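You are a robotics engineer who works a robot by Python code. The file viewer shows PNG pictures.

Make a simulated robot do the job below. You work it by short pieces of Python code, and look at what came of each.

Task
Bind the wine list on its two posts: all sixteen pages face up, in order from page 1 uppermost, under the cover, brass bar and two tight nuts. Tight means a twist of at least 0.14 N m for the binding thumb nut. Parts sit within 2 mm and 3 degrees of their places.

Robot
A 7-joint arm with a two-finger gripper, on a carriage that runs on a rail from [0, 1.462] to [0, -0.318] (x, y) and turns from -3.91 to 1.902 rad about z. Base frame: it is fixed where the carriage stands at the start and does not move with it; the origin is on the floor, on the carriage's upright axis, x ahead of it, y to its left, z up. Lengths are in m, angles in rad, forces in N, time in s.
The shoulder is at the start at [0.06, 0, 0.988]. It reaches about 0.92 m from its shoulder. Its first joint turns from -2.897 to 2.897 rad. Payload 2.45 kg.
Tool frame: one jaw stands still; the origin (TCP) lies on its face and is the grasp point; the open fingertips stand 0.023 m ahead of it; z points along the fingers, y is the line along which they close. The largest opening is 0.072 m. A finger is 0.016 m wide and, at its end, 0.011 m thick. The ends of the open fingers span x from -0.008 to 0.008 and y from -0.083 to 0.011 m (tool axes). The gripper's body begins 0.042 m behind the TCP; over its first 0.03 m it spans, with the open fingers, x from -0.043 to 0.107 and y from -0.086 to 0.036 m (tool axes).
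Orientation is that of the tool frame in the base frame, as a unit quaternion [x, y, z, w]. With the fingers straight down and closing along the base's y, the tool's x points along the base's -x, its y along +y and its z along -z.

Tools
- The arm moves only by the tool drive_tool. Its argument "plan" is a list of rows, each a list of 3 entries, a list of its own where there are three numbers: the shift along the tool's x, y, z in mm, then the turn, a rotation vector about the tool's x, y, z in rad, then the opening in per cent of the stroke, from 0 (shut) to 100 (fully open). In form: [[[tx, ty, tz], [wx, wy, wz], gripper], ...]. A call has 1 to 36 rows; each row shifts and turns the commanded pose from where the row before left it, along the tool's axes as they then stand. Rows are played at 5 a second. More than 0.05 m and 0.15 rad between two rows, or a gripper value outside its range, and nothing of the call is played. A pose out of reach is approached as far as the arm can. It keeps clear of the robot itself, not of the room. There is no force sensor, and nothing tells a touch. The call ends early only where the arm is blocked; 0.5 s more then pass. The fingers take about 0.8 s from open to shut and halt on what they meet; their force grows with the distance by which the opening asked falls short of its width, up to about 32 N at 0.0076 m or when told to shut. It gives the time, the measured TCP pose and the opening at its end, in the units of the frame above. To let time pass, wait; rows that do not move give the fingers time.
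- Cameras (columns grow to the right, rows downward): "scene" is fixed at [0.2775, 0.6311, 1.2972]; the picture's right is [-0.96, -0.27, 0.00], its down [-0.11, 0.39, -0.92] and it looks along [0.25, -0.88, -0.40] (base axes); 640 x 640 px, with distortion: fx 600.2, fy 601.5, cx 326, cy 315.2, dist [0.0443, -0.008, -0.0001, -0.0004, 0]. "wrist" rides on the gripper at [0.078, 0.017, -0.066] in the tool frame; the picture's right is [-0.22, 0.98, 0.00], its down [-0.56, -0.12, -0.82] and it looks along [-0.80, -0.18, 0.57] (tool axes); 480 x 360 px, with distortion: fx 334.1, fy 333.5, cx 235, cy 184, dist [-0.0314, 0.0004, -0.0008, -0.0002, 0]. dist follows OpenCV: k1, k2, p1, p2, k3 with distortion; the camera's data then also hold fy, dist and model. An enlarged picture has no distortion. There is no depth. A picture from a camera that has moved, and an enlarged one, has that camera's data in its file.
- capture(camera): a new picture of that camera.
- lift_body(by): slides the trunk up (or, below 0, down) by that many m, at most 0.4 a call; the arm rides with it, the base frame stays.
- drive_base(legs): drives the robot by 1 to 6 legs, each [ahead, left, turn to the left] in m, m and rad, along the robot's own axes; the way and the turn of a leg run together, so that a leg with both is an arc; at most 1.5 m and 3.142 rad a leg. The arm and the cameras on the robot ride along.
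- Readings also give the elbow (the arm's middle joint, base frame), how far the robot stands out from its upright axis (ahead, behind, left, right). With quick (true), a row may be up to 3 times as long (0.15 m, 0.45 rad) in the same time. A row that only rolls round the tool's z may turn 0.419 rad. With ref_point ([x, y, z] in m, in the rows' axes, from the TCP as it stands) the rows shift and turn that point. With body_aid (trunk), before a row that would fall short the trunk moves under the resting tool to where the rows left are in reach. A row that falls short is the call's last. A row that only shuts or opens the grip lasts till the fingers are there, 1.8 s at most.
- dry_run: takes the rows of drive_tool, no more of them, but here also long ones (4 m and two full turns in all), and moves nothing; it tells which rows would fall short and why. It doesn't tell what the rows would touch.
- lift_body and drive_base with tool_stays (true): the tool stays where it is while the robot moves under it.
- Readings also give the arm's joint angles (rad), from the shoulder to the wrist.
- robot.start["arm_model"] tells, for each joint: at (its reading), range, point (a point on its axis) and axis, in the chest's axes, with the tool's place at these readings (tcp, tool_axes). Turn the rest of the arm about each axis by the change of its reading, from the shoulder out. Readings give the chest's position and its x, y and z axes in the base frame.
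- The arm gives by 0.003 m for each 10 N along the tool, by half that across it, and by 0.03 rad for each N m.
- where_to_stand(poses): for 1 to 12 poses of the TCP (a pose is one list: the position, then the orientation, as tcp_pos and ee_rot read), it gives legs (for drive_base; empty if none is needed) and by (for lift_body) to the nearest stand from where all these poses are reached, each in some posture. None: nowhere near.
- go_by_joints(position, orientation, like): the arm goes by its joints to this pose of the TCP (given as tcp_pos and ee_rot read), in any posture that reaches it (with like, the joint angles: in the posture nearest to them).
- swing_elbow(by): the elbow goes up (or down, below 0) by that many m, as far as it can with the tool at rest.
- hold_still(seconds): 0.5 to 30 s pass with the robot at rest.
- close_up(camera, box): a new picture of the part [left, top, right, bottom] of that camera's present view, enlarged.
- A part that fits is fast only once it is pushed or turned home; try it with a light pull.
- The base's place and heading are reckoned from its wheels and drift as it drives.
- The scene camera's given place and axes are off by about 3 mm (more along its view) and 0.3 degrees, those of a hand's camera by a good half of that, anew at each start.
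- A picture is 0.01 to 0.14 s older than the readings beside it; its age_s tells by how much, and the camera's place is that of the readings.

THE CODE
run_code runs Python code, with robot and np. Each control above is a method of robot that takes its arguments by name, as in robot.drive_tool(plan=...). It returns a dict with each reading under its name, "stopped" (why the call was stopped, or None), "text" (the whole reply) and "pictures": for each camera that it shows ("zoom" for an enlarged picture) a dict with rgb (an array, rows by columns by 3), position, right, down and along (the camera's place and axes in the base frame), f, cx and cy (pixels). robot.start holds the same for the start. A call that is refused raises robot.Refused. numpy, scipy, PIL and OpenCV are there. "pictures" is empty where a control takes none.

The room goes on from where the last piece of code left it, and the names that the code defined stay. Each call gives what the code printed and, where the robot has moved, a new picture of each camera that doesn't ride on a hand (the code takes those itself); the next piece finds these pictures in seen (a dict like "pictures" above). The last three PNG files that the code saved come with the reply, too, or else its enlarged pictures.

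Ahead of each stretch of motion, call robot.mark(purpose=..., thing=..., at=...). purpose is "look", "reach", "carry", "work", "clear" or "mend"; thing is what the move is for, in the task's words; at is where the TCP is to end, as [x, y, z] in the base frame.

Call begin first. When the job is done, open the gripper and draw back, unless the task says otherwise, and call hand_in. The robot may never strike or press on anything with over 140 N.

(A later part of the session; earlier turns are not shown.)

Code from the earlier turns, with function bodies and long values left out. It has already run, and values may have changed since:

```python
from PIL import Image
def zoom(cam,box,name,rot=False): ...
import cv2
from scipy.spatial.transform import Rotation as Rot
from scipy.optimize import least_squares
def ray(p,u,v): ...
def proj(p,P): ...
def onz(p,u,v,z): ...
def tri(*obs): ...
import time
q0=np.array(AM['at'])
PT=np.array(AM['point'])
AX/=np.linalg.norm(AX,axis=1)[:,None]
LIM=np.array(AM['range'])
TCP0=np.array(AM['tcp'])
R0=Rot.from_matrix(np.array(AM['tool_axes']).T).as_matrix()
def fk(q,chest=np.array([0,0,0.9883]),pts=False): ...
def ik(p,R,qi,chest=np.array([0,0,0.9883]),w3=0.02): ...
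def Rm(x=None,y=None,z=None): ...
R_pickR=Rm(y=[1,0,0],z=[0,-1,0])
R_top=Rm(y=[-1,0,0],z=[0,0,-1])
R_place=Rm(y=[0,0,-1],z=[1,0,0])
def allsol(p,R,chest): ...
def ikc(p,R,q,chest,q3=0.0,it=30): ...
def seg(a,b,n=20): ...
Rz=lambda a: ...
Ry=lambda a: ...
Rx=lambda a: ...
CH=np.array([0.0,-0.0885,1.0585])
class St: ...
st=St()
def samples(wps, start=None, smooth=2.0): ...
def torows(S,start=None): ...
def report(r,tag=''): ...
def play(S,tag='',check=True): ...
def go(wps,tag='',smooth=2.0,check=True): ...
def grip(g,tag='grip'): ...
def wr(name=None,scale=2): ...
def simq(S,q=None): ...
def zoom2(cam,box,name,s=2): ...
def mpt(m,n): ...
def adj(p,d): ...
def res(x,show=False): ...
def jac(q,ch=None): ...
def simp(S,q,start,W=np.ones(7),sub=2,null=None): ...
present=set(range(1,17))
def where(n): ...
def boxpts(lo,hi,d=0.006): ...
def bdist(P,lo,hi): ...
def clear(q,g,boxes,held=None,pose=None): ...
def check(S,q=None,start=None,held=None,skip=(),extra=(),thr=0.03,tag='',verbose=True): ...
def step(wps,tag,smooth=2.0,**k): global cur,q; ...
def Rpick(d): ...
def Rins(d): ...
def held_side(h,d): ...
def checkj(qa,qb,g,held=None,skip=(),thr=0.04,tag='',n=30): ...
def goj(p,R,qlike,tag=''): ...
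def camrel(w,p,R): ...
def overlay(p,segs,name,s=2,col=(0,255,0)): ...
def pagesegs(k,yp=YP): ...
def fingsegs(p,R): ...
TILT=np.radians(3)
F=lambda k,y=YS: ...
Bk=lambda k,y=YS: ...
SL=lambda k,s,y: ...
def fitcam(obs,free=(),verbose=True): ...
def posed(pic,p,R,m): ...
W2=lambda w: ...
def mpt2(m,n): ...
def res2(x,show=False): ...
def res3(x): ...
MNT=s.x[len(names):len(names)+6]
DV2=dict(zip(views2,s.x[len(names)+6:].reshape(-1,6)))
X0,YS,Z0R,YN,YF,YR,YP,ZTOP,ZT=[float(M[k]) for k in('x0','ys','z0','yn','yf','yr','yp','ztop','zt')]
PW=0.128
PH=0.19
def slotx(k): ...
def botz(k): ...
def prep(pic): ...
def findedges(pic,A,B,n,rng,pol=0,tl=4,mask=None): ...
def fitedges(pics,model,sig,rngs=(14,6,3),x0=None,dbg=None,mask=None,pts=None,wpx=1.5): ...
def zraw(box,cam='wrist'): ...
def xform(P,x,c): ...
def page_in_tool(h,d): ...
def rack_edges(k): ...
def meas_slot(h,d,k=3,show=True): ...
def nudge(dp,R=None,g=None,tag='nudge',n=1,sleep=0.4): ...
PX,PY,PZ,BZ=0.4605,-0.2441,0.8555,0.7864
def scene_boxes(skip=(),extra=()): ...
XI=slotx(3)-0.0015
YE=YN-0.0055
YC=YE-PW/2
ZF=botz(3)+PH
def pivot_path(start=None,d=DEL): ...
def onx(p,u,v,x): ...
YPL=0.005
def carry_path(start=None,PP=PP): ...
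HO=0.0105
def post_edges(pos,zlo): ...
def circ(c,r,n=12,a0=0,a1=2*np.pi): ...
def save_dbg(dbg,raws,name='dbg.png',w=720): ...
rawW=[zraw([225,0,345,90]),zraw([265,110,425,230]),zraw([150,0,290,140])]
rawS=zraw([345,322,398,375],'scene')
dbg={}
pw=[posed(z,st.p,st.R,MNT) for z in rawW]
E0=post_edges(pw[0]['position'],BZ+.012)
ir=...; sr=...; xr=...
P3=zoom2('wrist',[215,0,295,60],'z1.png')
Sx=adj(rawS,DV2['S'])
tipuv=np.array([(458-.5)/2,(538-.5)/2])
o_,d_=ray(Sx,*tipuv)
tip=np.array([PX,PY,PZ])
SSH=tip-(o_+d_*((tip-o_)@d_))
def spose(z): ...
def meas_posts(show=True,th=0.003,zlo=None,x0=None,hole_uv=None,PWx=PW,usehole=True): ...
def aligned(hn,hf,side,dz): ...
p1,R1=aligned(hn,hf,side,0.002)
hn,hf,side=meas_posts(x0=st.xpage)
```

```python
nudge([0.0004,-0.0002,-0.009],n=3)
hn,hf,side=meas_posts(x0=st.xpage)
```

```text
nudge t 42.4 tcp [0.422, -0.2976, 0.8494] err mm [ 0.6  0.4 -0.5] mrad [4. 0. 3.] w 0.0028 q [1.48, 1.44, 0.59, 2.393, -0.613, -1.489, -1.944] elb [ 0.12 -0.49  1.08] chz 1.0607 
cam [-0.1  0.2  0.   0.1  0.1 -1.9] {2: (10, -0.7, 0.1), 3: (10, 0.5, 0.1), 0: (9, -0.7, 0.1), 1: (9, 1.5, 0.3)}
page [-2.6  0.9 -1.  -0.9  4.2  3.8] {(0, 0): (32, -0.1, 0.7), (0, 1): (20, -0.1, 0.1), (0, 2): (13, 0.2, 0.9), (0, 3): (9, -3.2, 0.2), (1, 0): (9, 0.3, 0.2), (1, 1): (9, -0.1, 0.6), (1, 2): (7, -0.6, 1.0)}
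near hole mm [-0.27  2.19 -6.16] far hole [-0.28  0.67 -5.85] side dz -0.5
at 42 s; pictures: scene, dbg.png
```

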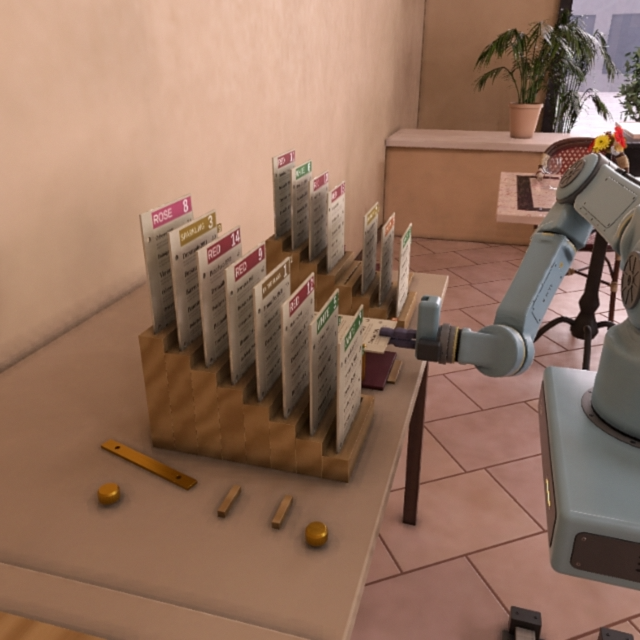

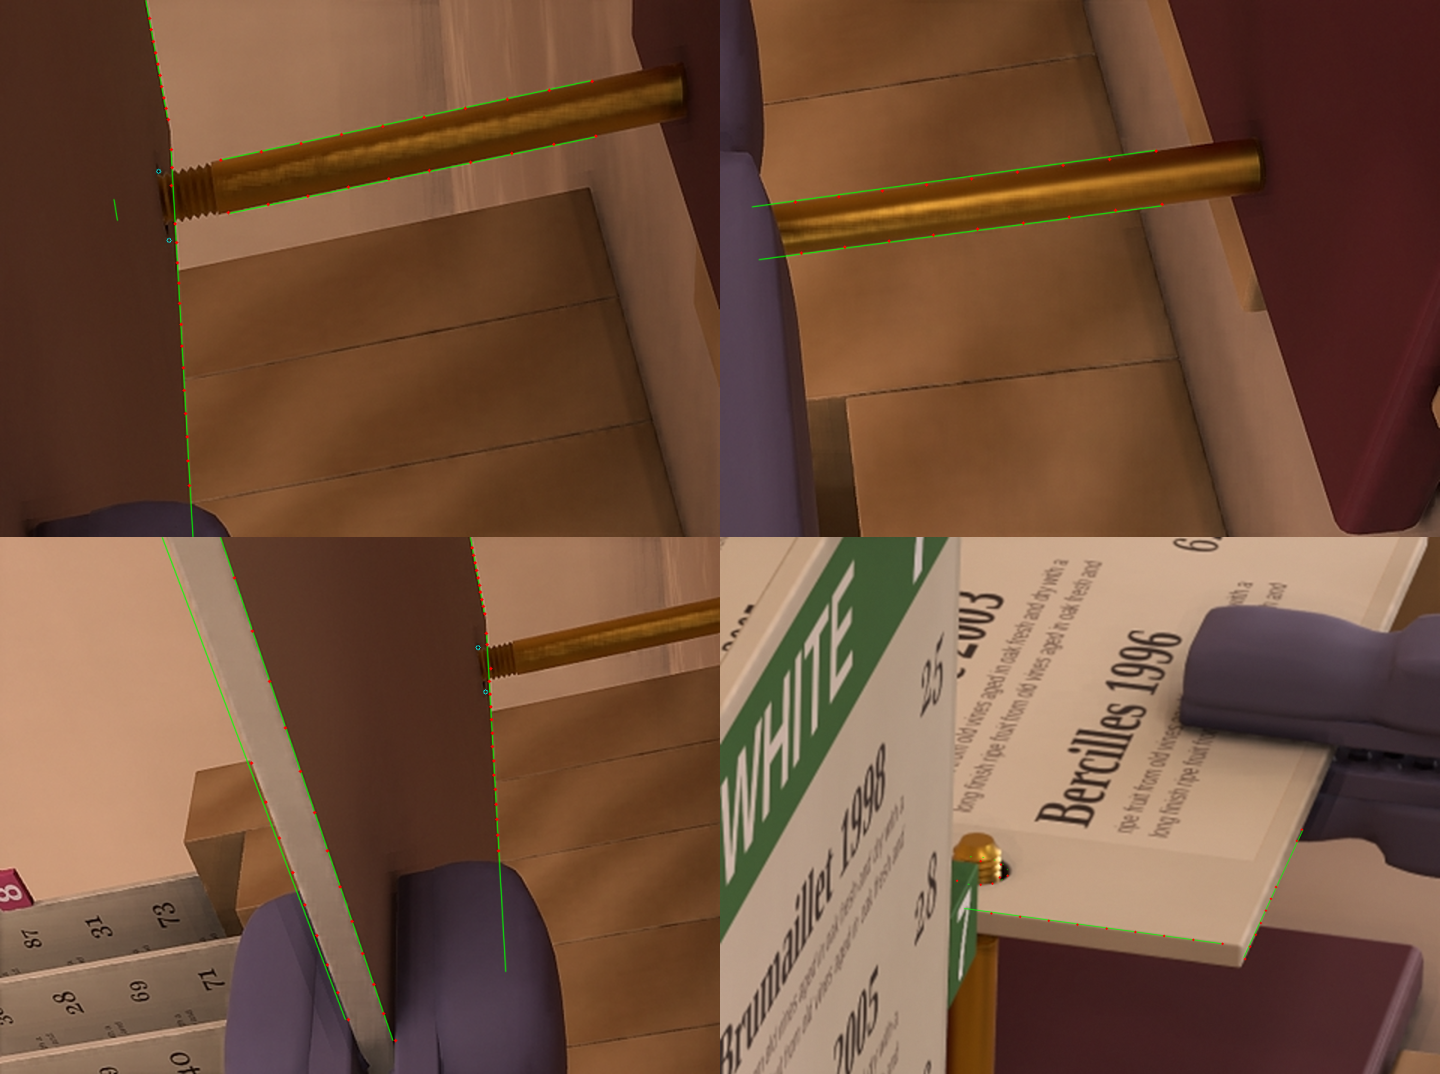

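```python
S=samples([([st.p[0],st.p[1],0.822],None,0,.008)],smooth=1.0);check(S,thr=.012)
play(S,'down');time.sleep(.2)
Wd=wr('w0.png')
robot.mark(purpose='clear',thing='page 16',at=[st.p[0]-.04,st.p[1],0.822])
S=[(st.p.copy(),st.R.copy(),13)]+samples([(st.p+[-.04,0,0],None,13,.025)],start=(st.p,st.R,13),smooth=1.0)
check(S,thr=.012);play(S,'release');time.sleep(.5)
We=wr('w.png');z=zoom('scene',[320,310,420,410],'z1.png')
```

```text
5 rows q [ 1.47  1.5   0.56  2.34 -0.64 -1.5  -1.94] lim j4 0.17 |j6|min 1.49 vmax 0.02 {'body': (5, 'table', 4), 'cam': (5, 'table', 4)}
down t 43.8 tcp [0.421, -0.2963, 0.8229] err mm [-0.4  1.7  0.9] mrad [0. 0. 5.] w 0.0028 q [1.464, 1.501, 0.555, 2.337, -0.648, -1.501, -1.937] elb [ 0.12 -0.49  1.06] chz 1.0607 
 4 rows q [ 1.53  1.49  0.48  2.4  -0.72 -1.53 -1.94] lim j4 0.17 |j6|min 1.50 vmax 0.04 {'body': (5, 'table', 0), 'cam': (5, 'table', 0)}
release t 45.0 tcp [0.3799, -0.2979, 0.8227] err mm [-1.5  0.1  0.7] mrad [ 1. -1. -4.] w 0.0099 q [1.534, 1.494, 0.478, 2.4, -0.719, -1.541, -1.937] elb [ 0.09 -0.49  1.06] chz 1.0607
at 45 s; pictures: scene, w0.png, w.png, z1.png
```

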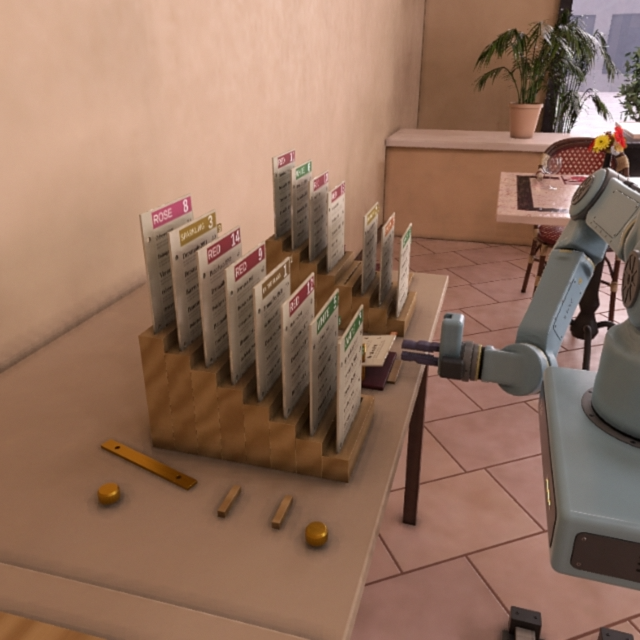

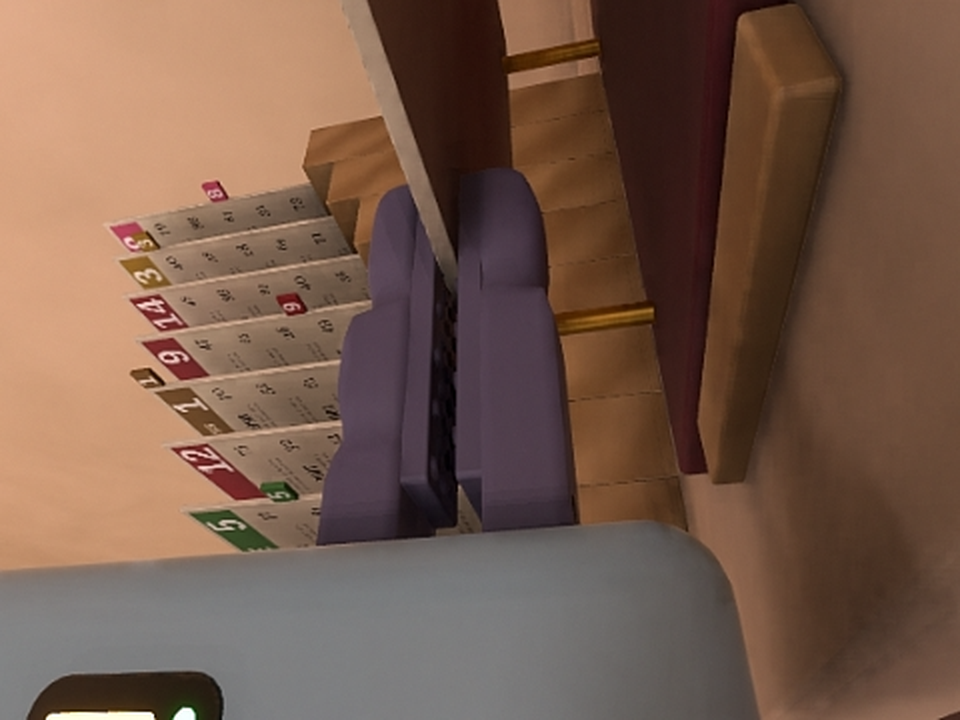

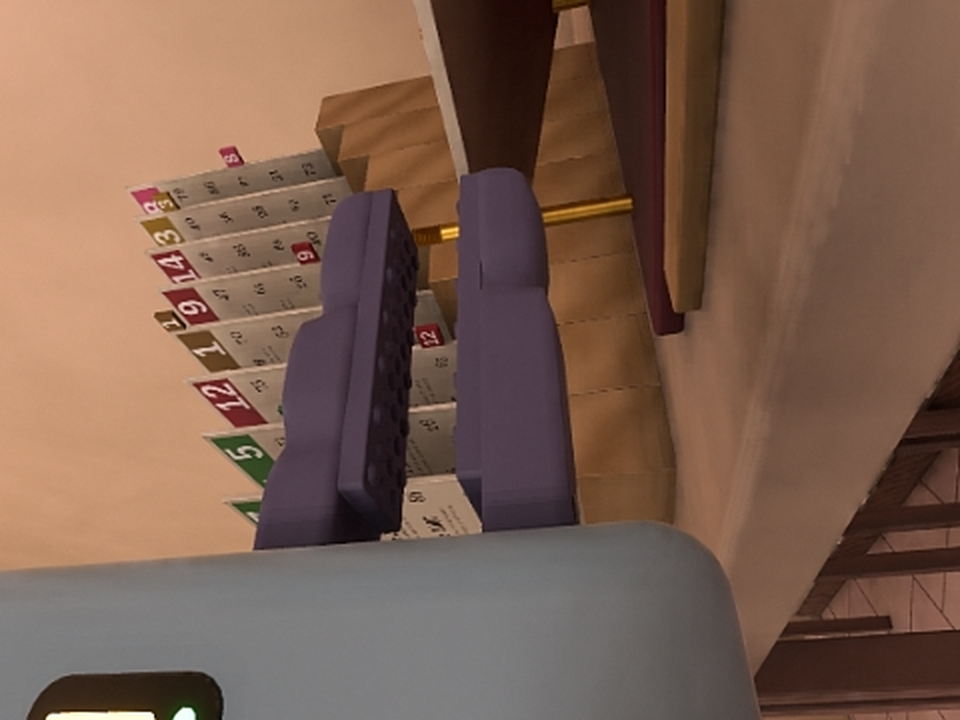

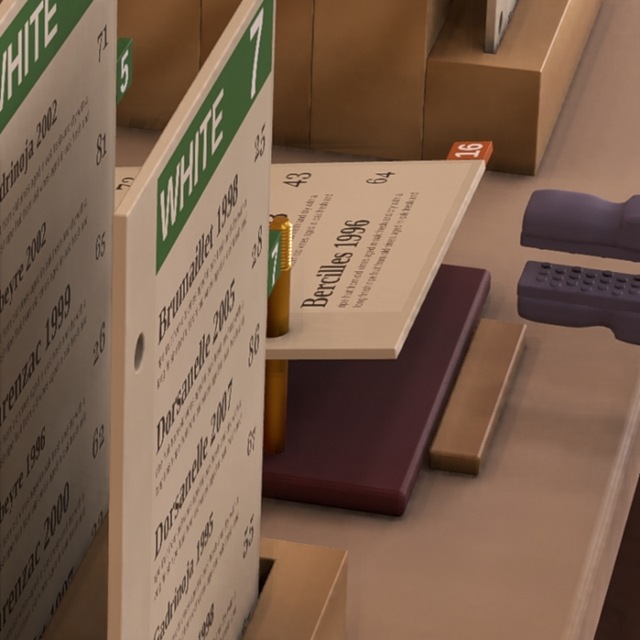

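```python
Rp=Rz(np.radians(14))@Ry(np.radians(15))@R_place;print(Rp[:,2])
WEDGE=[('w',([0.4255,-0.378,0.80],[0.616,-0.233,0.828]))]
S1=samples([([0.384,-0.285,0.853],Rp,0,.03),([0.419,-0.263,0.852],Rp,0,.025)],smooth=1.5)
check(S1,extra=WEDGE,thr=.015)
S=samples([([0.384,-0.285,0.853],Rp,0,.03),([0.419,-0.263,0.852],Rp,0,.025),([0.419,-0.263,0.820],Rp,0,.006)],smooth=1.2)
check(S,thr=.015)
robot.mark(purpose='mend',thing='page 16',at=[0.419,-0.263,0.820])
play(S,'press');time.sleep(.5)
We=wr('w.png');z=zoom('scene',[320,310,420,410],'z1.png')
```

```text
[ 0.9372  0.2337 -0.2588]
 6 rows q [ 1.32  1.19  0.48  2.45 -0.67 -1.24 -1.85] lim j4 0.11 |j6|min 1.24 vmax 0.11 {'fix': (7, 'w', 5)}
 11 rows q [ 1.3   1.28  0.45  2.4  -0.69 -1.26 -1.88] lim j4 0.11 |j6|min 1.24 vmax 0.12 {'cam': (14, 'table', 10)}
press t 47.5 tcp [0.4183, -0.2632, 0.819] err mm [-0.7 -0.2 -1. ] mrad [ 0. -3.  2.] w 0.0 q [1.306, 1.283, 0.454, 2.396, -0.696, -1.257, -1.883] elb [ 0.18 -0.47  1.14] chz 1.0574
at 48 s; pictures: scene, w.png, z1.png
```

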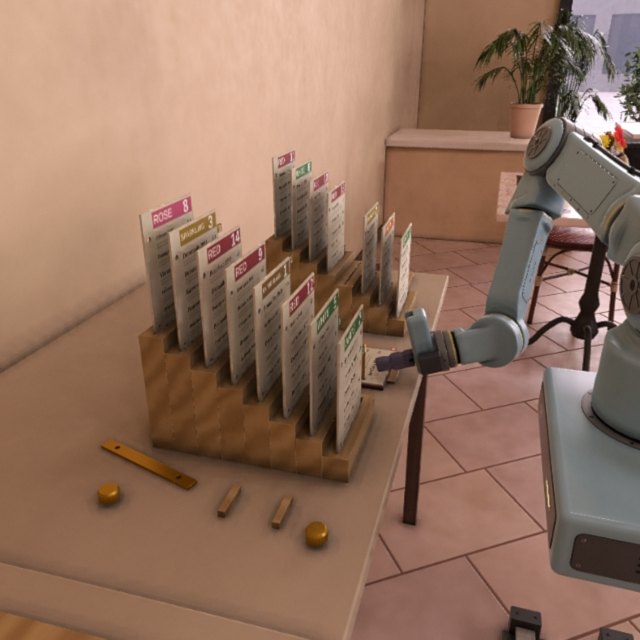

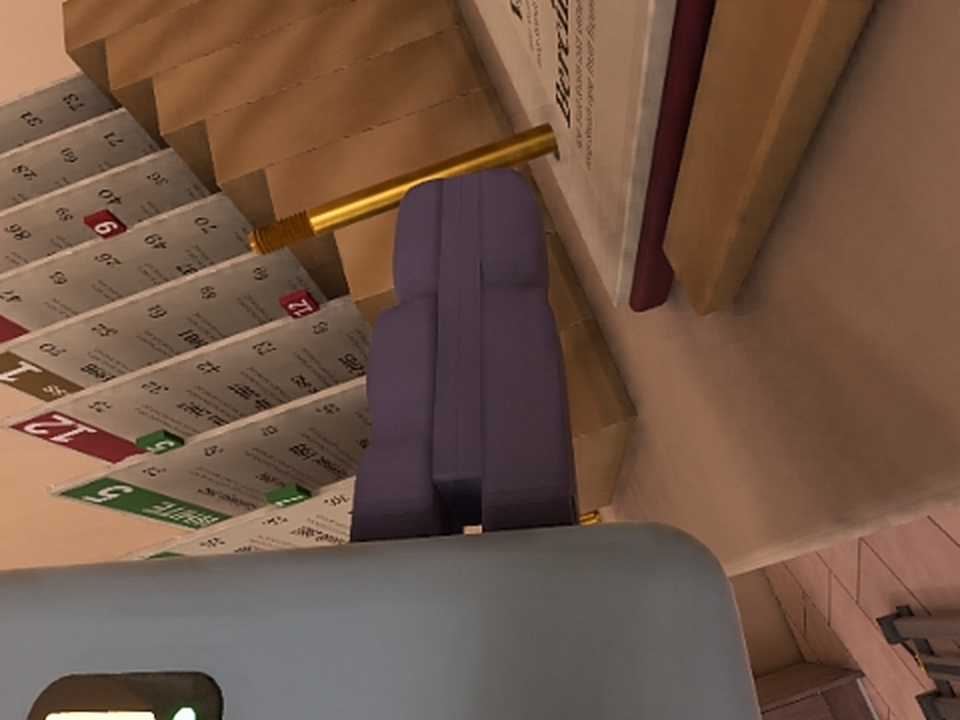

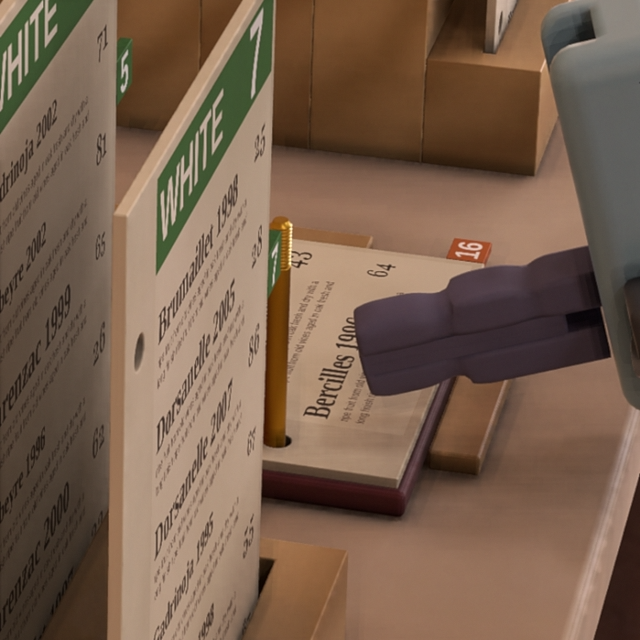

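```python
st.stack=BZ+.003
def pickpose(n,h,d):
    side,k=where(n);return np.array([slotx(k)+.0015,YP if side=='R' else YPL,botz(k)+h]),Rpick(d)
def iksol(p,R,q3,seed=(.4,1.1,0,1.75,-2.4,1.7,2.3)):
    q,e=ikc(p,R,np.array(seed,float),CH,q3,it=80);assert e<1e-4,e
    return q
n=15;h=0.126;d=np.radians(6)
pg,Rg=pickpose(n,h,d);pre=pg+[.006,.036,.03]
qn=np.array(st.last['joint angles'])
for up,Ru in (([0.42,-0.30,0.87],Rp),([0.44,-0.31,0.93],Ry(.5)@R_place),([0.45,-0.31,1.0],Ry(.8)@R_place)):
    S=samples([(up,Ru,28)]);qa=check(S,thr=.01,tag='up')
    for q3 in (0,):
        ql=iksol(pre,Rg,q3);print(ql.round(2));P=checkj(qa,ql,28);print(P[::4].round(3).tolist())
```

```text
up 4 rows q [ 1.37  1.11  0.49  2.39 -0.8  -1.16 -1.72] lim j4 0.17 |j6|min 1.16 vmax 0.06 {}
[ 0.35  0.97  0.    2.   -2.58  1.97  2.33]
 dev 0.164 sink 0.140 {'fix': (-20, 'table', 6), 'mov': (-20, 'table', 7), 'body': (-20, 'table', 12), 'cam': (-1, 'table', 4), 'ring': (16, 'table', 16), 'fore': (24, 'post0', 25), 'wrist': (19, 'post0', 25)}
[[0.42, -0.3, 0.87], [0.405, -0.261, 0.808], [0.372, -0.257, 0.758], [0.343, -0.293, 0.732], [0.338, -0.353, 0.74], [0.367, -0.411, 0.784], [0.418, -0.441, 0.857], [0.472, -0.431, 0.941]]
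up 5 rows q [ 1.28  0.81  0.6   2.49 -0.31 -0.98 -1.75] lim j4 0.07 |j6|min 0.98 vmax 0.16 {}
[ 0.35  0.97  0.    2.   -2.58  1.97  2.33]
 dev 0.164 sink 0.138 {'fix': (-1, 'table', 11), 'mov': (-9, 'table', 12), 'body': (31, 'jig', 17), 'cam': (23, 'stack', 26), 'fore': (34, 'post0', 28), 'wrist': (29, 'post0', 28)}
[[0.44, -0.31, 0.93], [0.429, -0.267, 0.874], [0.397, -0.256, 0.826], [0.363, -0.282, 0.797], [0.35, -0.336, 0.796], [0.368, -0.394, 0.825], [0.414, -0.429, 0.88], [0.471, -0.428, 0.946]]
up 7 rows q [ 1.29  0.49  0.72  2.38 -0.57 -0.33 -1.53] lim j4 0.07 |j6|min 0.33 vmax 0.24 {}
[ 0.35  0.97  0.    2.   -2.58  1.97  2.33]
 dev 0.133 sink 0.084 {'fix': (-1, 'p4', 25), 'mov': (4, 'p4', 27), 'body': (28, 'p4', 16), 'fore': (35, 'post0', 29), 'wrist': (30, 'post0', 29)}
[[0.45, -0.31, 1.0], [0.43, -0.304, 0.947], [0.405, -0.317, 0.906], [0.386, -0.347, 0.883], [0.381, -0.385, 0.879], [0.397, -0.418, 0.895], [0.43, -0.435, 0.922], [0.473, -0.428, 0.954]]
at 48 s; pictures: none, as the robot has not moved
```

```python
KS=[np.array([[0,-a[2],a[1]],[a[2],0,-a[0]],[-a[1],a[0],0]]) for a in AX]
def bfk(Q):
    N=len(Q);R=np.tile(np.eye(3),(N,1,1));t=np.zeros((N,3));P=np.empty((N,7,3));A=np.empty((N,7,3))
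    for i in range(7):
        P[:,i]=R@PT[i]+t;A[:,i]=R@AX[i];a=(Q[:,i]-q0[i])[:,None,None]
        Ri=np.eye(3)+np.sin(a)*KS[i]+(1-np.cos(a))*(KS[i]@KS[i])
        t=t+np.einsum('nij,nj->ni',R,PT[i]-Ri@PT[i]);R=R@Ri
    return R@TCP0+t+CH,R@R0,P+CH,A
def bsim(Pv,Rv,q,nseg=10):
    # Pv (N,K,3), Rv (N,K,3,3) incl. start and end
    N,K=Pv.shape[:2];Q=np.tile(q,(N,1));out=[];sm=[];geo=[]
    for k in range(K-1):
        rv=Rot.from_matrix(Rv[:,k+1]@Rv[:,k].transpose(0,2,1)).as_rotvec()
        for s_ in range(1,nseg+1):
            t=s_/nseg;p=Pv[:,k]*(1-t)+Pv[:,k+1]*t;R=Rot.from_rotvec(rv*t).as_matrix()@Rv[:,k]
            for sub in (0.5,1,1):
                pp,RR,P,A=bfk(Q);E=R@RR.transpose(0,2,1)
                e=np.c_[p-pp,.5*np.c_[E[:,2,1]-E[:,1,2],E[:,0,2]-E[:,2,0],E[:,1,0]-E[:,0,1]]]*sub
                J=np.concatenate([np.cross(A,pp[:,None]-P),A],2).transpose(0,2,1);JJ=J@J.transpose(0,2,1)
                dq=np.einsum('nij,ni->nj',J,np.linalg.solve(JJ+1e-6*np.eye(6),e[...,None])[...,0])
                Q=Q+dq/np.maximum(1,np.abs(dq).max(1)/.5)[:,None]
            out.append(Q);sm.append(np.sqrt(np.maximum(np.linalg.eigvalsh(JJ)[:,0],0)));geo.append((p,R,P,A))
    return np.stack(out,1),np.stack(sm,1),geo
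SPH=np.array([[0,-.01,.012,.022],[0,-.01,-.02,.026],[0,.012,-.057,.036],[0,-.025,-.057,.033],[0,-.062,-.057,.036],[.083,.018,-.072,.032],[0,0,-.095,.045],[0,0,-.135,.055],[0,0,-.1816,.06]])
def bclear(geo,lo,hi,sph):
    D=[]
    for p,R,P,A in geo:
        X=np.einsum('nij,kj->nki',R,sph[:,:3])+p[:,None];ts=np.linspace(0,.85,5)[None,:,None]
        X=np.concatenate([X,P[:,3:4]*(1-ts)+P[:,5:6]*ts,(P[:,1:2]*.3+P[:,3:4]*.7)],1);rad=np.r_[sph[:,3],.085,.065,.055,.055,.055,.065]
        d=np.maximum(np.maximum(lo-X[:,:,None],X[:,:,None]-hi),0)
        D.append((np.sqrt((d*d).sum(-1)).min(-1)-rad).min(1))
    return np.stack(D,1)
def coarse_boxes(skip=()):
    nm,lo,hi=scene_boxes(skip);return lo,hi
def plan(start,q,vias,end,qgoal,wq=(0,0,30,0,3,3,3),sph=SPH,skip=(),marg=0.025,iters=22,N=160,seed=0,sig0=(.03,.2),tail=(),ends=(4,4),verbose=True):
    rng=np.random.default_rng(seed);lo,hi=coarse_boxes(skip);K=len(vias);mu=np.zeros((K,6));sg=np.tile([sig0[0]]*3+[sig0[1]]*3,(K,1)).astype(float)
    P0=np.array([v[0] for v in vias],float);Rr=np.array([v[1] for v in vias]);best=(1e9,None);fix=[end]+list(tail)
    for it in range(iters):
        Z=mu+sg*rng.standard_normal((N,K,6));Z[0]=mu
        if best[1] is not None:Z[1]=best[1]
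        Pv=np.concatenate([np.tile(start[0],(N,1,1)),P0+Z[...,:3]]+[np.tile(e[0],(N,1,1)) for e in fix],1)
        Rv=np.concatenate([np.tile(start[1],(N,1,1,1)),Rot.from_rotvec(Z[...,3:].reshape(-1,3)).as_matrix().reshape(N,K,3,3)@Rr]+[np.tile(e[1],(N,1,1,1)) for e in fix],1)
        Q,sm,geo=bsim(Pv,Rv,q)
        dl=np.linalg.norm(np.diff(Pv,axis=1),axis=-1);da=Rot.from_matrix((Rv[:,1:]@Rv[:,:-1].transpose(0,1,3,2)).reshape(-1,3,3)).magnitude().reshape(N,-1)
        rows=np.maximum(dl/.046,da/.142);D=bclear(geo,lo,hi,sph);T=D.shape[1]
        need=np.minimum(marg,np.minimum(D[:,:1]-.002+np.arange(T)*marg/ends[0]/2,D[:,-1:]-.002+np.arange(T)[::-1]*marg/ends[1]/2))
        mg=np.minimum(Q-LIM[:,0],LIM[:,1]-Q).min((1,2));dQ=np.abs(np.diff(np.concatenate([np.tile(q,(N,1,1)),Q],1),axis=1)).max(2)/np.repeat(np.maximum(rows,.5)/10,10,1)
        c=rows.sum(1)+8*dl.sum(1)+np.abs(Q[:,-1]-qgoal)@np.array(wq)+300*np.maximum(need-D,0).max(1)*3+100*np.maximum(.1-mg,0)+300*np.maximum(.075-sm.min(1),0)+40*np.maximum(dQ.max(1)-.3,0)
        o=np.argsort(c)
        if c[o[0]]<best[0]:i=o[0];best=(c[i],Z[i].copy(),[(Pv[i,k+1],Rv[i,k+1]) for k in range(K)],dict(rows=rows[i].sum().round(1),q=Q[i,-1].round(2),mg=mg[i].round(2),sm=sm[i].min().round(3),v=dQ[i].max().round(2),viol=np.maximum(need-D,0)[i].max().round(3)))
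        el=Z[o[:N//8]];mu=el.mean(0);sg=.35*sg+.65*el.std(0)*1.25
    if verbose:print('plan',round(best[0],1),best[3])
    return best[2]
t0=time.time()
ql=iksol(pre,Rg,0.05)
v0=[([0.49,-0.31,1.0],Ry(-.6)@R_top),([0.50,-0.35,1.08],Rx(-.3)@R_top@Rz(1.3)),([0.49,-0.39,1.04],Rx(-.8)@R_top@Rz(2.6))]
V=plan((st.p,st.R),qn,v0,(pre,Rg),ql)
print(time.time()-t0,[(v[0].round(3),v[1][:,2].round(2)) for v in V])
S=samples([(v[0],v[1],28) for v in V]+[(pre,Rg,28)]);qq=check(S,thr=.03,tag='ret')
```

```text
plan 34.0 {'rows': np.float64(28.5), 'q': array([ 0.38,  0.97,  0.05,  2.  , -2.62,  2.02,  2.29]), 'mg': np.float64(0.12), 'sm': np.float64(0.101), 'v': np.float64(0.3), 'viol': np.float64(0.0)}
25.198078393936157 [(array([ 0.527, -0.313,  1.064]), array([ 0.67,  0.15, -0.72])), (array([ 0.503, -0.287,  1.133]), array([ 0.41, -0.26, -0.88])), (array([ 0.424, -0.36 ,  1.157]), array([-0.04, -0.91, -0.41]))]
ret 31 rows q [ 0.36  0.97  0.02  2.   -2.6   2.    2.31] lim j4 0.12 |j6|min 0.06 vmax 0.28 {'fix': (11, 'post0', 1), 'mov': (11, 'post0', 1), 'body': (24, 'table', 0), 'cam': (21, 'table', 0), 'wrist': (30, 'post0', 30)}
at 48 s; pictures: none, as the robot has not moved
```

```python
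S=samples([([0.42,-0.27,0.865],Rp,10,.035)]+[(v[0],v[1],28) for v in V]+[(pre,Rg,28)]);qq=check(S,thr=.03,tag='ret')
assert st.margin>.05 and min(v[0] for v in st.worst.values())>.01 and abs(qq[2])<.2
robot.mark(purpose='reach',thing='page 15',at=[float(a) for a in pg])
play(S,'prepick15');time.sleep(.3)
Wq=wr();overlay(posed(Wq,st.p,st.R,MNT),sum([pagesegs(where(m)[1],YP) for m in present if where(m)[0]=='R'],[]),'o.png')
VR=V
```

```text
ret 32 rows q [ 0.4   0.97  0.06  2.   -2.64  2.04  2.28] lim j4 0.10 |j6|min 0.03 vmax 0.28 {'fix': (13, 'p15', 31), 'mov': (16, 'post0', 1), 'body': (25, 'table', 0), 'cam': (23, 'table', 0), 'wrist': (30, 'post0', 31)}
prepick15 t 54.3 tcp [0.4838, -0.4229, 0.9624] err mm [-0.1 -0.6  0.5] mrad [-4. -1.  1.] w 0.0192 q [0.356, 0.977, 0.01, 1.991, -2.594, 1.991, 2.32] elb [ 0.4  -0.21  1.25] chz 1.06
at 54 s; pictures: scene, o.png
```

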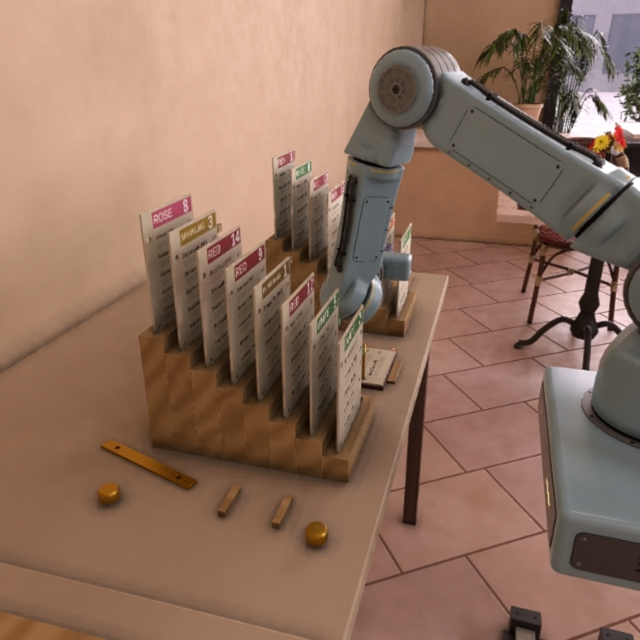

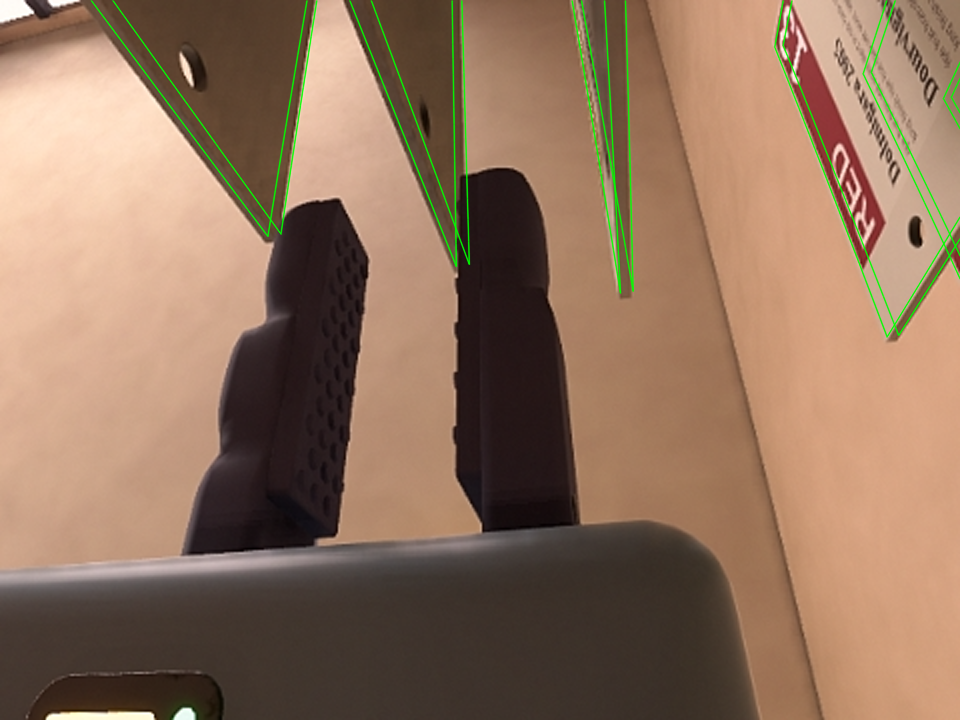

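```python
def held_side(h,d):
    X=boxpts([-(0.19-h),-.003,0],[h,0,.143],.005)
    return X@(R_pickR.T@Rpick(d))
def coarse_boxes(skip=()):
    nm,lo,hi=scene_boxes(skip)
    for i,k in enumerate(nm):
        if k[0]=='p' and k[1].isdigit(): lo[i,0]-=.010;hi[i,0]+=.010
    return lo,hi
def page_spheres(h,d):
    pts=[[a,0,b] for a in np.linspace(-(PH-h),h,8) for b in (0,.07,.143)]
    return np.c_[np.array(pts)@(R_pickR.T@Rpick(d)),np.full(len(pts),.004)]
st.hov=np.array([0.0016,0,0.0])   # learned offset of the hover pose over the slot (from the first page)
def grip_page(n,h,d,dxy=(0,0)):
    pg,Rg=pickpose(n,h,d);pg=pg+[dxy[0],dxy[1],0]
    S=samples([(pg+[.005,.006,.002],Rg,28,.025),(pg+[.0003,0,0],Rg,20,.008)],smooth=1.5)
    check(S,skip=(n,),thr=.012,tag='in');assert min(v[0] for v in st.worst.values())>.002
    r=play(S+[(S[-1][0],S[-1][1],0)],'grip%d'%n)
    assert 0.002<r['gripper_width']<0.004
def hoverpose(h,d,ye=-0.0045):
    # TCP such that the far corner is 4 mm over the tread and the near corner ye from the slot's end
    hh=PH-h
    return np.array([0.5466,YN+ye-hh*np.sin(TILT),Z0R+.06+.004+PW*np.sin(TILT)+hh*np.cos(TILT)+.0015]),Rins(d+TILT)
def flip_path(n,h,d,ye=-0.0045,q3=-0.15,seed=0):
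    side,k=where(n);ph,Rh=hoverpose(h,d,ye);p=st.p.copy()
    A=(p+[0,0,.185],st.R);zb=max([botz(where(m)[1])+PH for m in present if m!=n and where(m)[0]=='R' and 2<=where(m)[1]<=4]+[.95])+(PH-h)+.025
    B=(np.array([ph[0],ph[1],zb]),Rh)
    S0_=samples([(A[0],A[1],0)]);qa=simp(S0_,st.last['joint angles'],(st.p,st.R))[-1]
    zz=max(A[0][2],zb)+.02
    v0=[(np.r_[(A[0]*(1-t)+B[0]*t)[:2],zz],R_pickR@Rz(-np.pi*t)) for t in(1/3,2/3)]
    V=plan(A,qa,v0,B,iksol(B[0],B[1],q3,(.2,.7,0,1.7,-2.1,1.3,-1.)),wq=(0,0,12,0,0,0,3),sph=np.r_[SPH,page_spheres(h,d)],skip=(n,),marg=.02,iters=12,N=100,sig0=(.02,.1),seed=seed)
    S=samples([(p+[0,0,.04],None,0,.02),(A[0],A[1],0)]+[(v[0],v[1],0) for v in V]+[(B[0],B[1],0),(ph+[0,0,.03],Rh),(ph,Rh,0,.014)])
    qq=check(S,skip=(n,'rack%s%d'%(side,k),'rackR3'),held=held_side(h,d),thr=.02,tag='flip')
    return S,qq
grip_page(15,h,d)
S,qq=flip_path(15,h,d)
assert st.margin>.05 and min(v[0] for v in st.worst.values())>.006
robot.mark(purpose='carry',thing='page 15',at=[XI,YE,botz(3)+PH-h])
play(S,'hover15');time.sleep(.4);present.discard(15)
far,near=meas_slot(h,d)
```

```text
in 5 rows q [ 0.42  1.05 -0.01  1.94 -2.64  1.96  2.36] lim j5 0.22 |j6|min 1.96 vmax 0.03 {'mov': (7, 'p4', 3), 'fore': (12, 'post0', 4), 'wrist': (7, 'post0', 4)}
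grip15 t 56.1 tcp [0.4777, -0.4578, 0.9321] err mm [-0.5  0.5  0.2] mrad [-3.  2. -0.] w 0.0029 q [0.401, 1.056, -0.031, 1.936, -2.625, 1.943, 2.381] elb [ 0.4  -0.24  1.23] chz 1.0602 
plan 24.0 {'rows': np.float64(22.9), 'q': array([ 0.27,  0.61, -0.16,  1.72, -2.04,  1.31, -1.16]), 'mg': np.float64(0.36), 'sm': np.float64(0.165), 'v': np.float64(0.23), 'viol': np.float64(0.0)}
flip 36 rows q [ 0.28  0.97 -0.15  1.75 -2.19  1.38 -0.78] lim j5 0.24 |j6|min 1.32 vmax 0.21 {'fix': (18, 'p2', 0), 'held': (16, 'rackR2', 0), 'fore': (16, 'post0', 0), 'wrist': (11, 'post0', 0)}
hover15 t 63.6 tcp [0.5474, -0.4633, 0.9488] err mm [ 0.8  1.1 -2.7] mrad [ 1. -4. -0.] w 0.0029 q [0.267, 0.972, -0.168, 1.751, -2.182, 1.367, -0.764] elb [ 0.4  -0.19  1.25] chz 1.058 
page [ 0.  -0.1  1.5 -5.1 -2.4 -0.3] {0: (14, -0.1, 0.1), 1: (14, -0.1, 0.3), 2: (19, 0.5, 0.5), 3: (15, -0.2, 0.1)}
rack [-1.3  0.6  1.  -3.9 -3.1 -1.2] {0: (51, 0.2, 0.1), 1: (6, -0.5, 0.0), 2: (5, 0.0, 0.3), 3: (5, -0.1, 0.1), 4: (9, 0.2, 0.1), 5: (10, 0.6, 0.1)}
far corner mm [ 0.41 -5.89  3.47] near [ 0.93 -6.11 10.97]
at 64 s; pictures: scene, dbg.png
```

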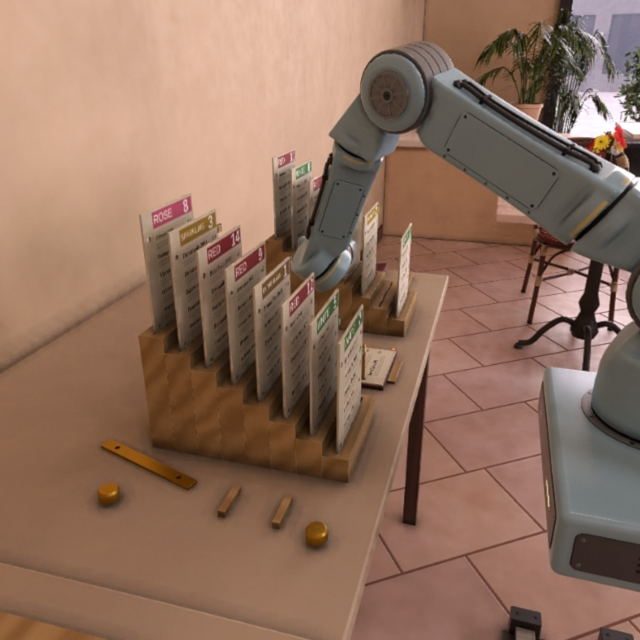

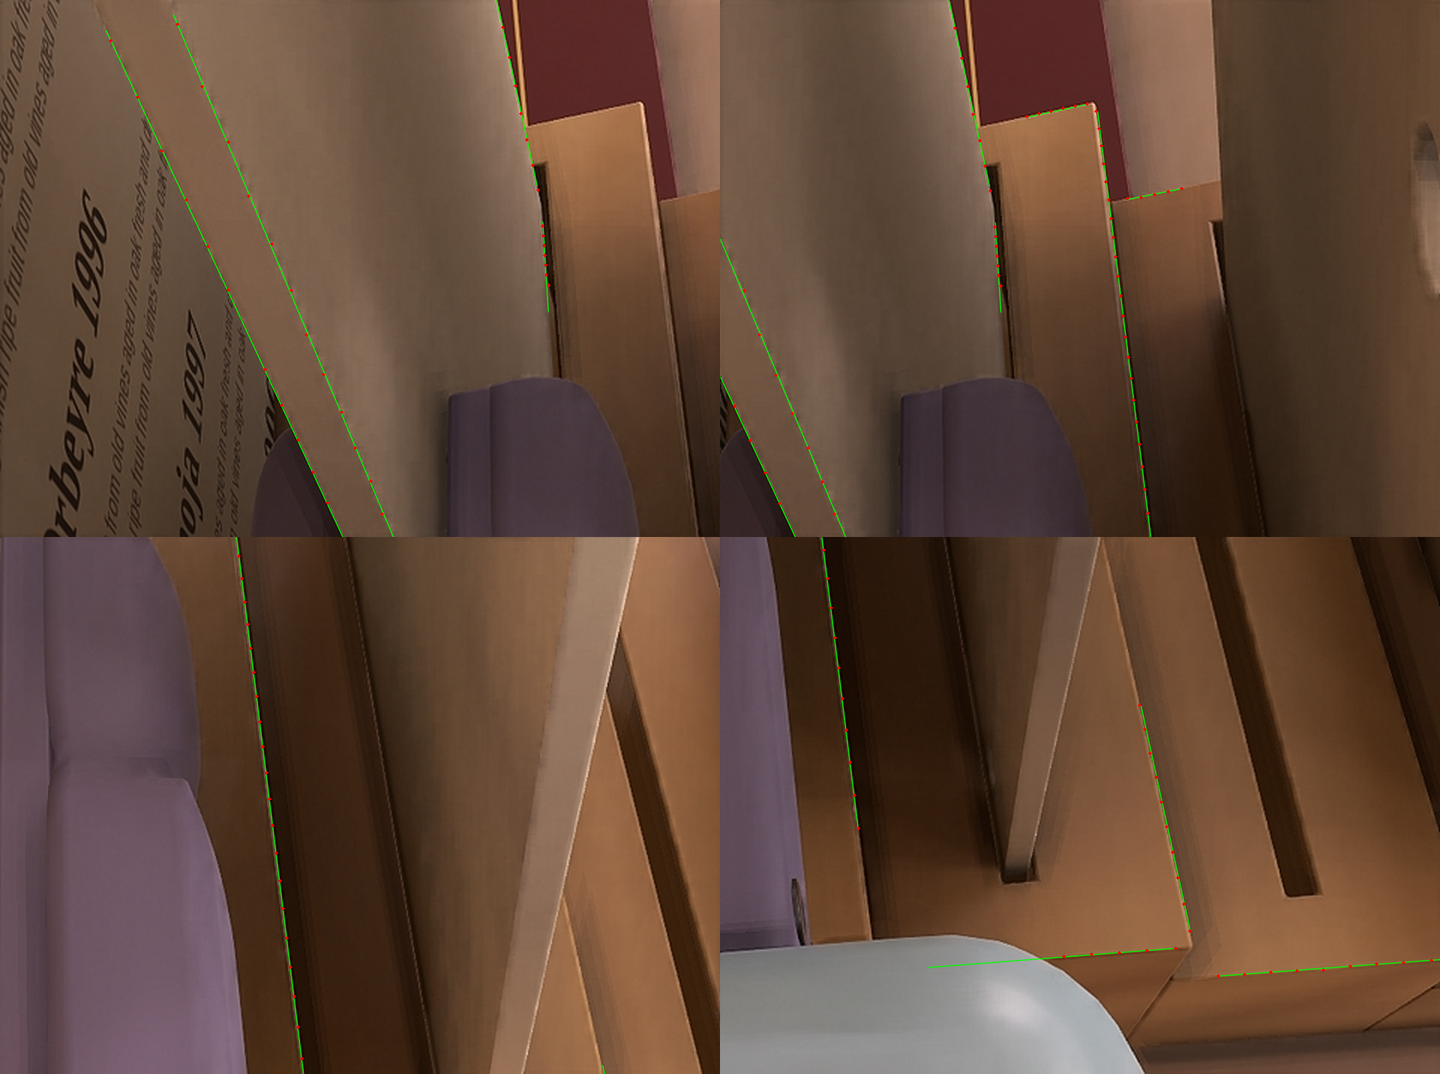

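```python
def slot_enter(h,d,far,near,show=False):
    for tr in range(3):
        yaw=(near[0]-far[0])/PW   # rotate about z so that the near corner gets the far corner's x
        Rc=Rz(yaw);pf=np.array([st.p[0],YN-PW,st.p[2]])
        p1=Rc@(st.p-pf)+pf+[-far[0],0,0]
        if abs(far[0])>0.0009 and tr<2:
            play([(p1+[0,0,0.002-far[2]],Rc@st.R,0)],'shift',check=False);time.sleep(.4)
            far,near=meas_slot(h,d,show=show);continue
        xp0=st.xp_last.copy();R1=Rc@st.R;dz=-far[2]
        play([(p1+[0,0,dz+.0018],R1,0),(p1+[0,0,dz+.0003],R1,0),(p1+[0,0,dz-.0018],R1,0),(p1+[0,0,dz-.004],R1,0)],'dip',check=False);time.sleep(.3)
        st.xp=xp0;far,near=meas_slot(h,d,show=True)
        ok=far[2]<-.0015 and abs(st.xp_last[4]-xp0[4])<.012 and abs(far[0])<.0009
        print('entered',ok);return ok,far,near
def slot_seat(h,d,far,near,ye=-0.0055):
    tilt=np.arctan2(near[2]-far[2],PW);p0=st.p.copy();dx=-(near[0]+far[0])/2
    S=samples([(p0+[dx,0,-.010],st.R,0,.005),(p0+[dx,ye-near[1]+(PH-h)*tilt,-.0285-near[2]],Rx(-tilt)@st.R,0,.008)],smooth=1.0)
    check(S,thr=.008,tag='seat');assert min(v[0] for v in st.worst.values())>.002
    play(S,'seat')
def regrip(n,ye=-0.0055):
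    global YE,YC
    YE=YN+ye;YC=YE-PW/2
    S=pivot_path();S2=samples([([XI,YC,ZF+.004],R_top,26,.006)],start=S[-1],smooth=1.0)
    check(S+S2,start=(st.p,st.R,22),thr=.008,tag='pivot');assert min(v[0] for v in st.worst.values())>.002 and st.margin>.05
    robot.mark(purpose='reach',thing='page %d'%n,at=[XI,YC,ZF+.004])
    r=play([(st.p.copy(),st.R.copy(),22)]+S+S2+[(S2[-1][0],S2[-1][1],0)],'foot%d'%n)
    assert 0.002<r['gripper_width']<0.004
ok,far,near=slot_enter(h,d,far,near)
if ok:
    slot_seat(h,d,far,near);regrip(15);time.sleep(.2)
    T3=zoom2('wrist',[200,0,320,90],'z1.png')
```

```text
dip t 64.7 tcp [0.5462, -0.464, 0.9445] err mm [0.5 0.4 0.5] mrad [-13.  -6.  -3.] w 0.0029 q [0.262, 0.99, -0.176, 1.747, -2.192, 1.377, -0.747] elb [ 0.41 -0.19  1.25] chz 1.0581 
page [ 0.2 -0.1  1.3 -5.3 -1.2  0.4] {0: (12, -0.1, 0.2), 1: (20, 0.0, 0.1), 2: (16, 0.2, 0.5), 3: (17, -0.1, 0.0)}
rack [-1.4  1.4 -1.8  3.2 -1.9  2.7] {0: (49, 0.1, 0.1), 1: (6, -0.2, 0.1), 2: (5, 0.5, 0.3), 3: (5, -0.8, 0.1), 4: (8, 0.4, 0.0), 5: (11, 0.2, 0.1)}
far corner mm [-0.32 -7.24  0.05] near [ 0.2 -7.4  6.5]
entered False
at 65 s; pictures: scene, dbg.png
```

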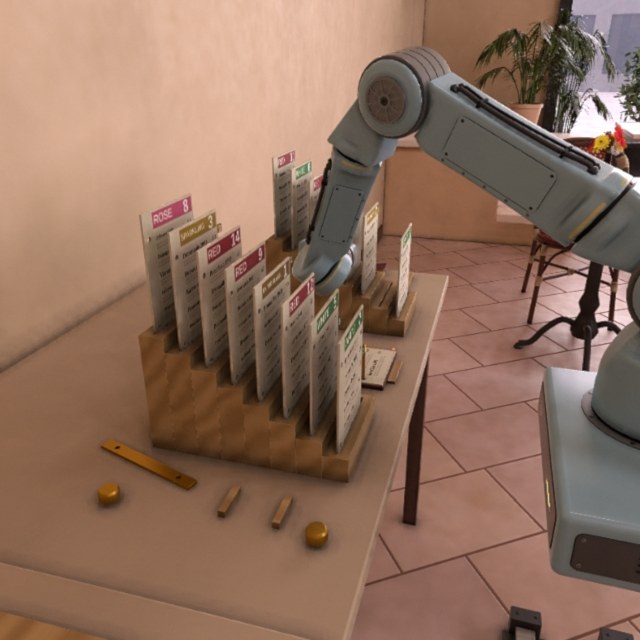

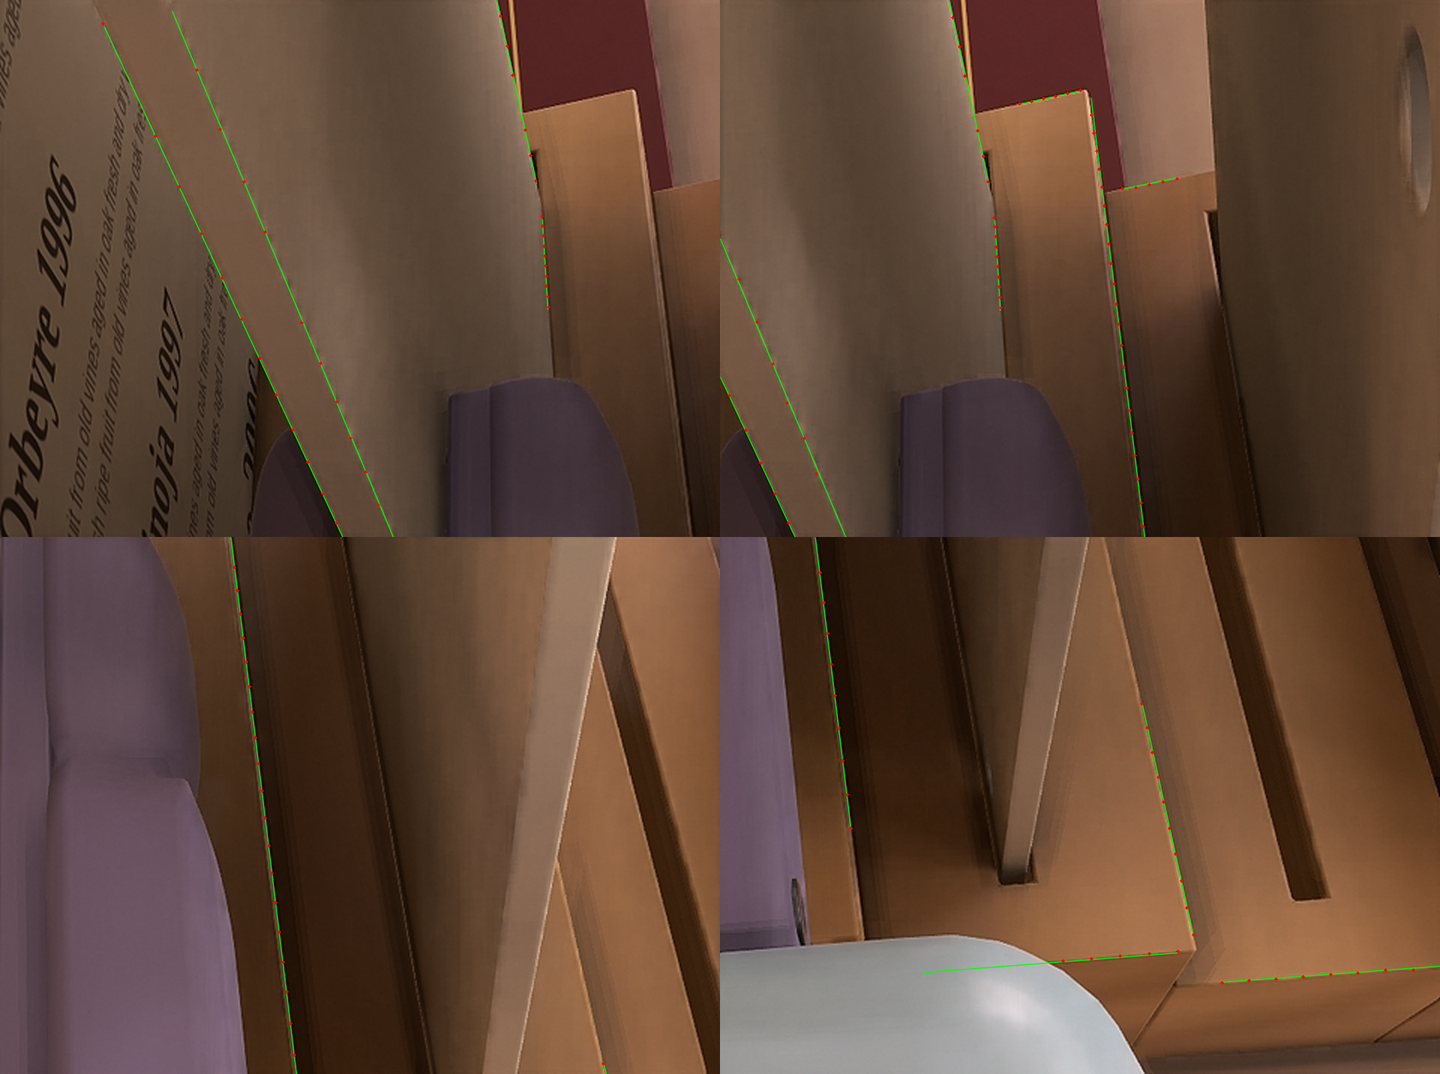

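```python
robot.mark(purpose='mend',thing='page 15',at=[XI,YE,botz(3)+PH-h])
p0=st.p.copy()
play([(p0+[.0005,0,.002],st.R,0),(p0+[.001,0,.002],st.R,0),(p0+[.001,0,0],st.R,0)],'slide',check=False);time.sleep(.3)
far,near=meas_slot(h,d)
```

```text
slide t 65.6 tcp [0.5469, -0.4639, 0.9441] err mm [0.2 0.5 0.1] mrad [-14.  -5.  -5.] w 0.0029 q [0.262, 0.991, -0.176, 1.744, -2.189, 1.377, -0.752] elb [ 0.41 -0.19  1.25] chz 1.058 
page [ 0.2  0.   0.8 -7.2  0.1  0.4] {0: (12, -0.0, 0.1), 1: (20, 0.0, 0.1), 2: (15, -0.1, 0.8), 3: (16, -0.1, 0.0)}
rack [-1.   1.4 -1.6  3.7 -1.5  4.5] {0: (50, 0.1, 0.1), 1: (6, -0.2, 0.0), 2: (5, 0.7, 0.2), 3: (5, -0.9, 0.1), 4: (8, 0.4, 0.1), 5: (11, 0.2, 0.0)}
far corner mm [-0.34 -6.8   0.15] near [ 0.65 -6.96  6.36]
at 66 s; pictures: scene, dbg.png
```

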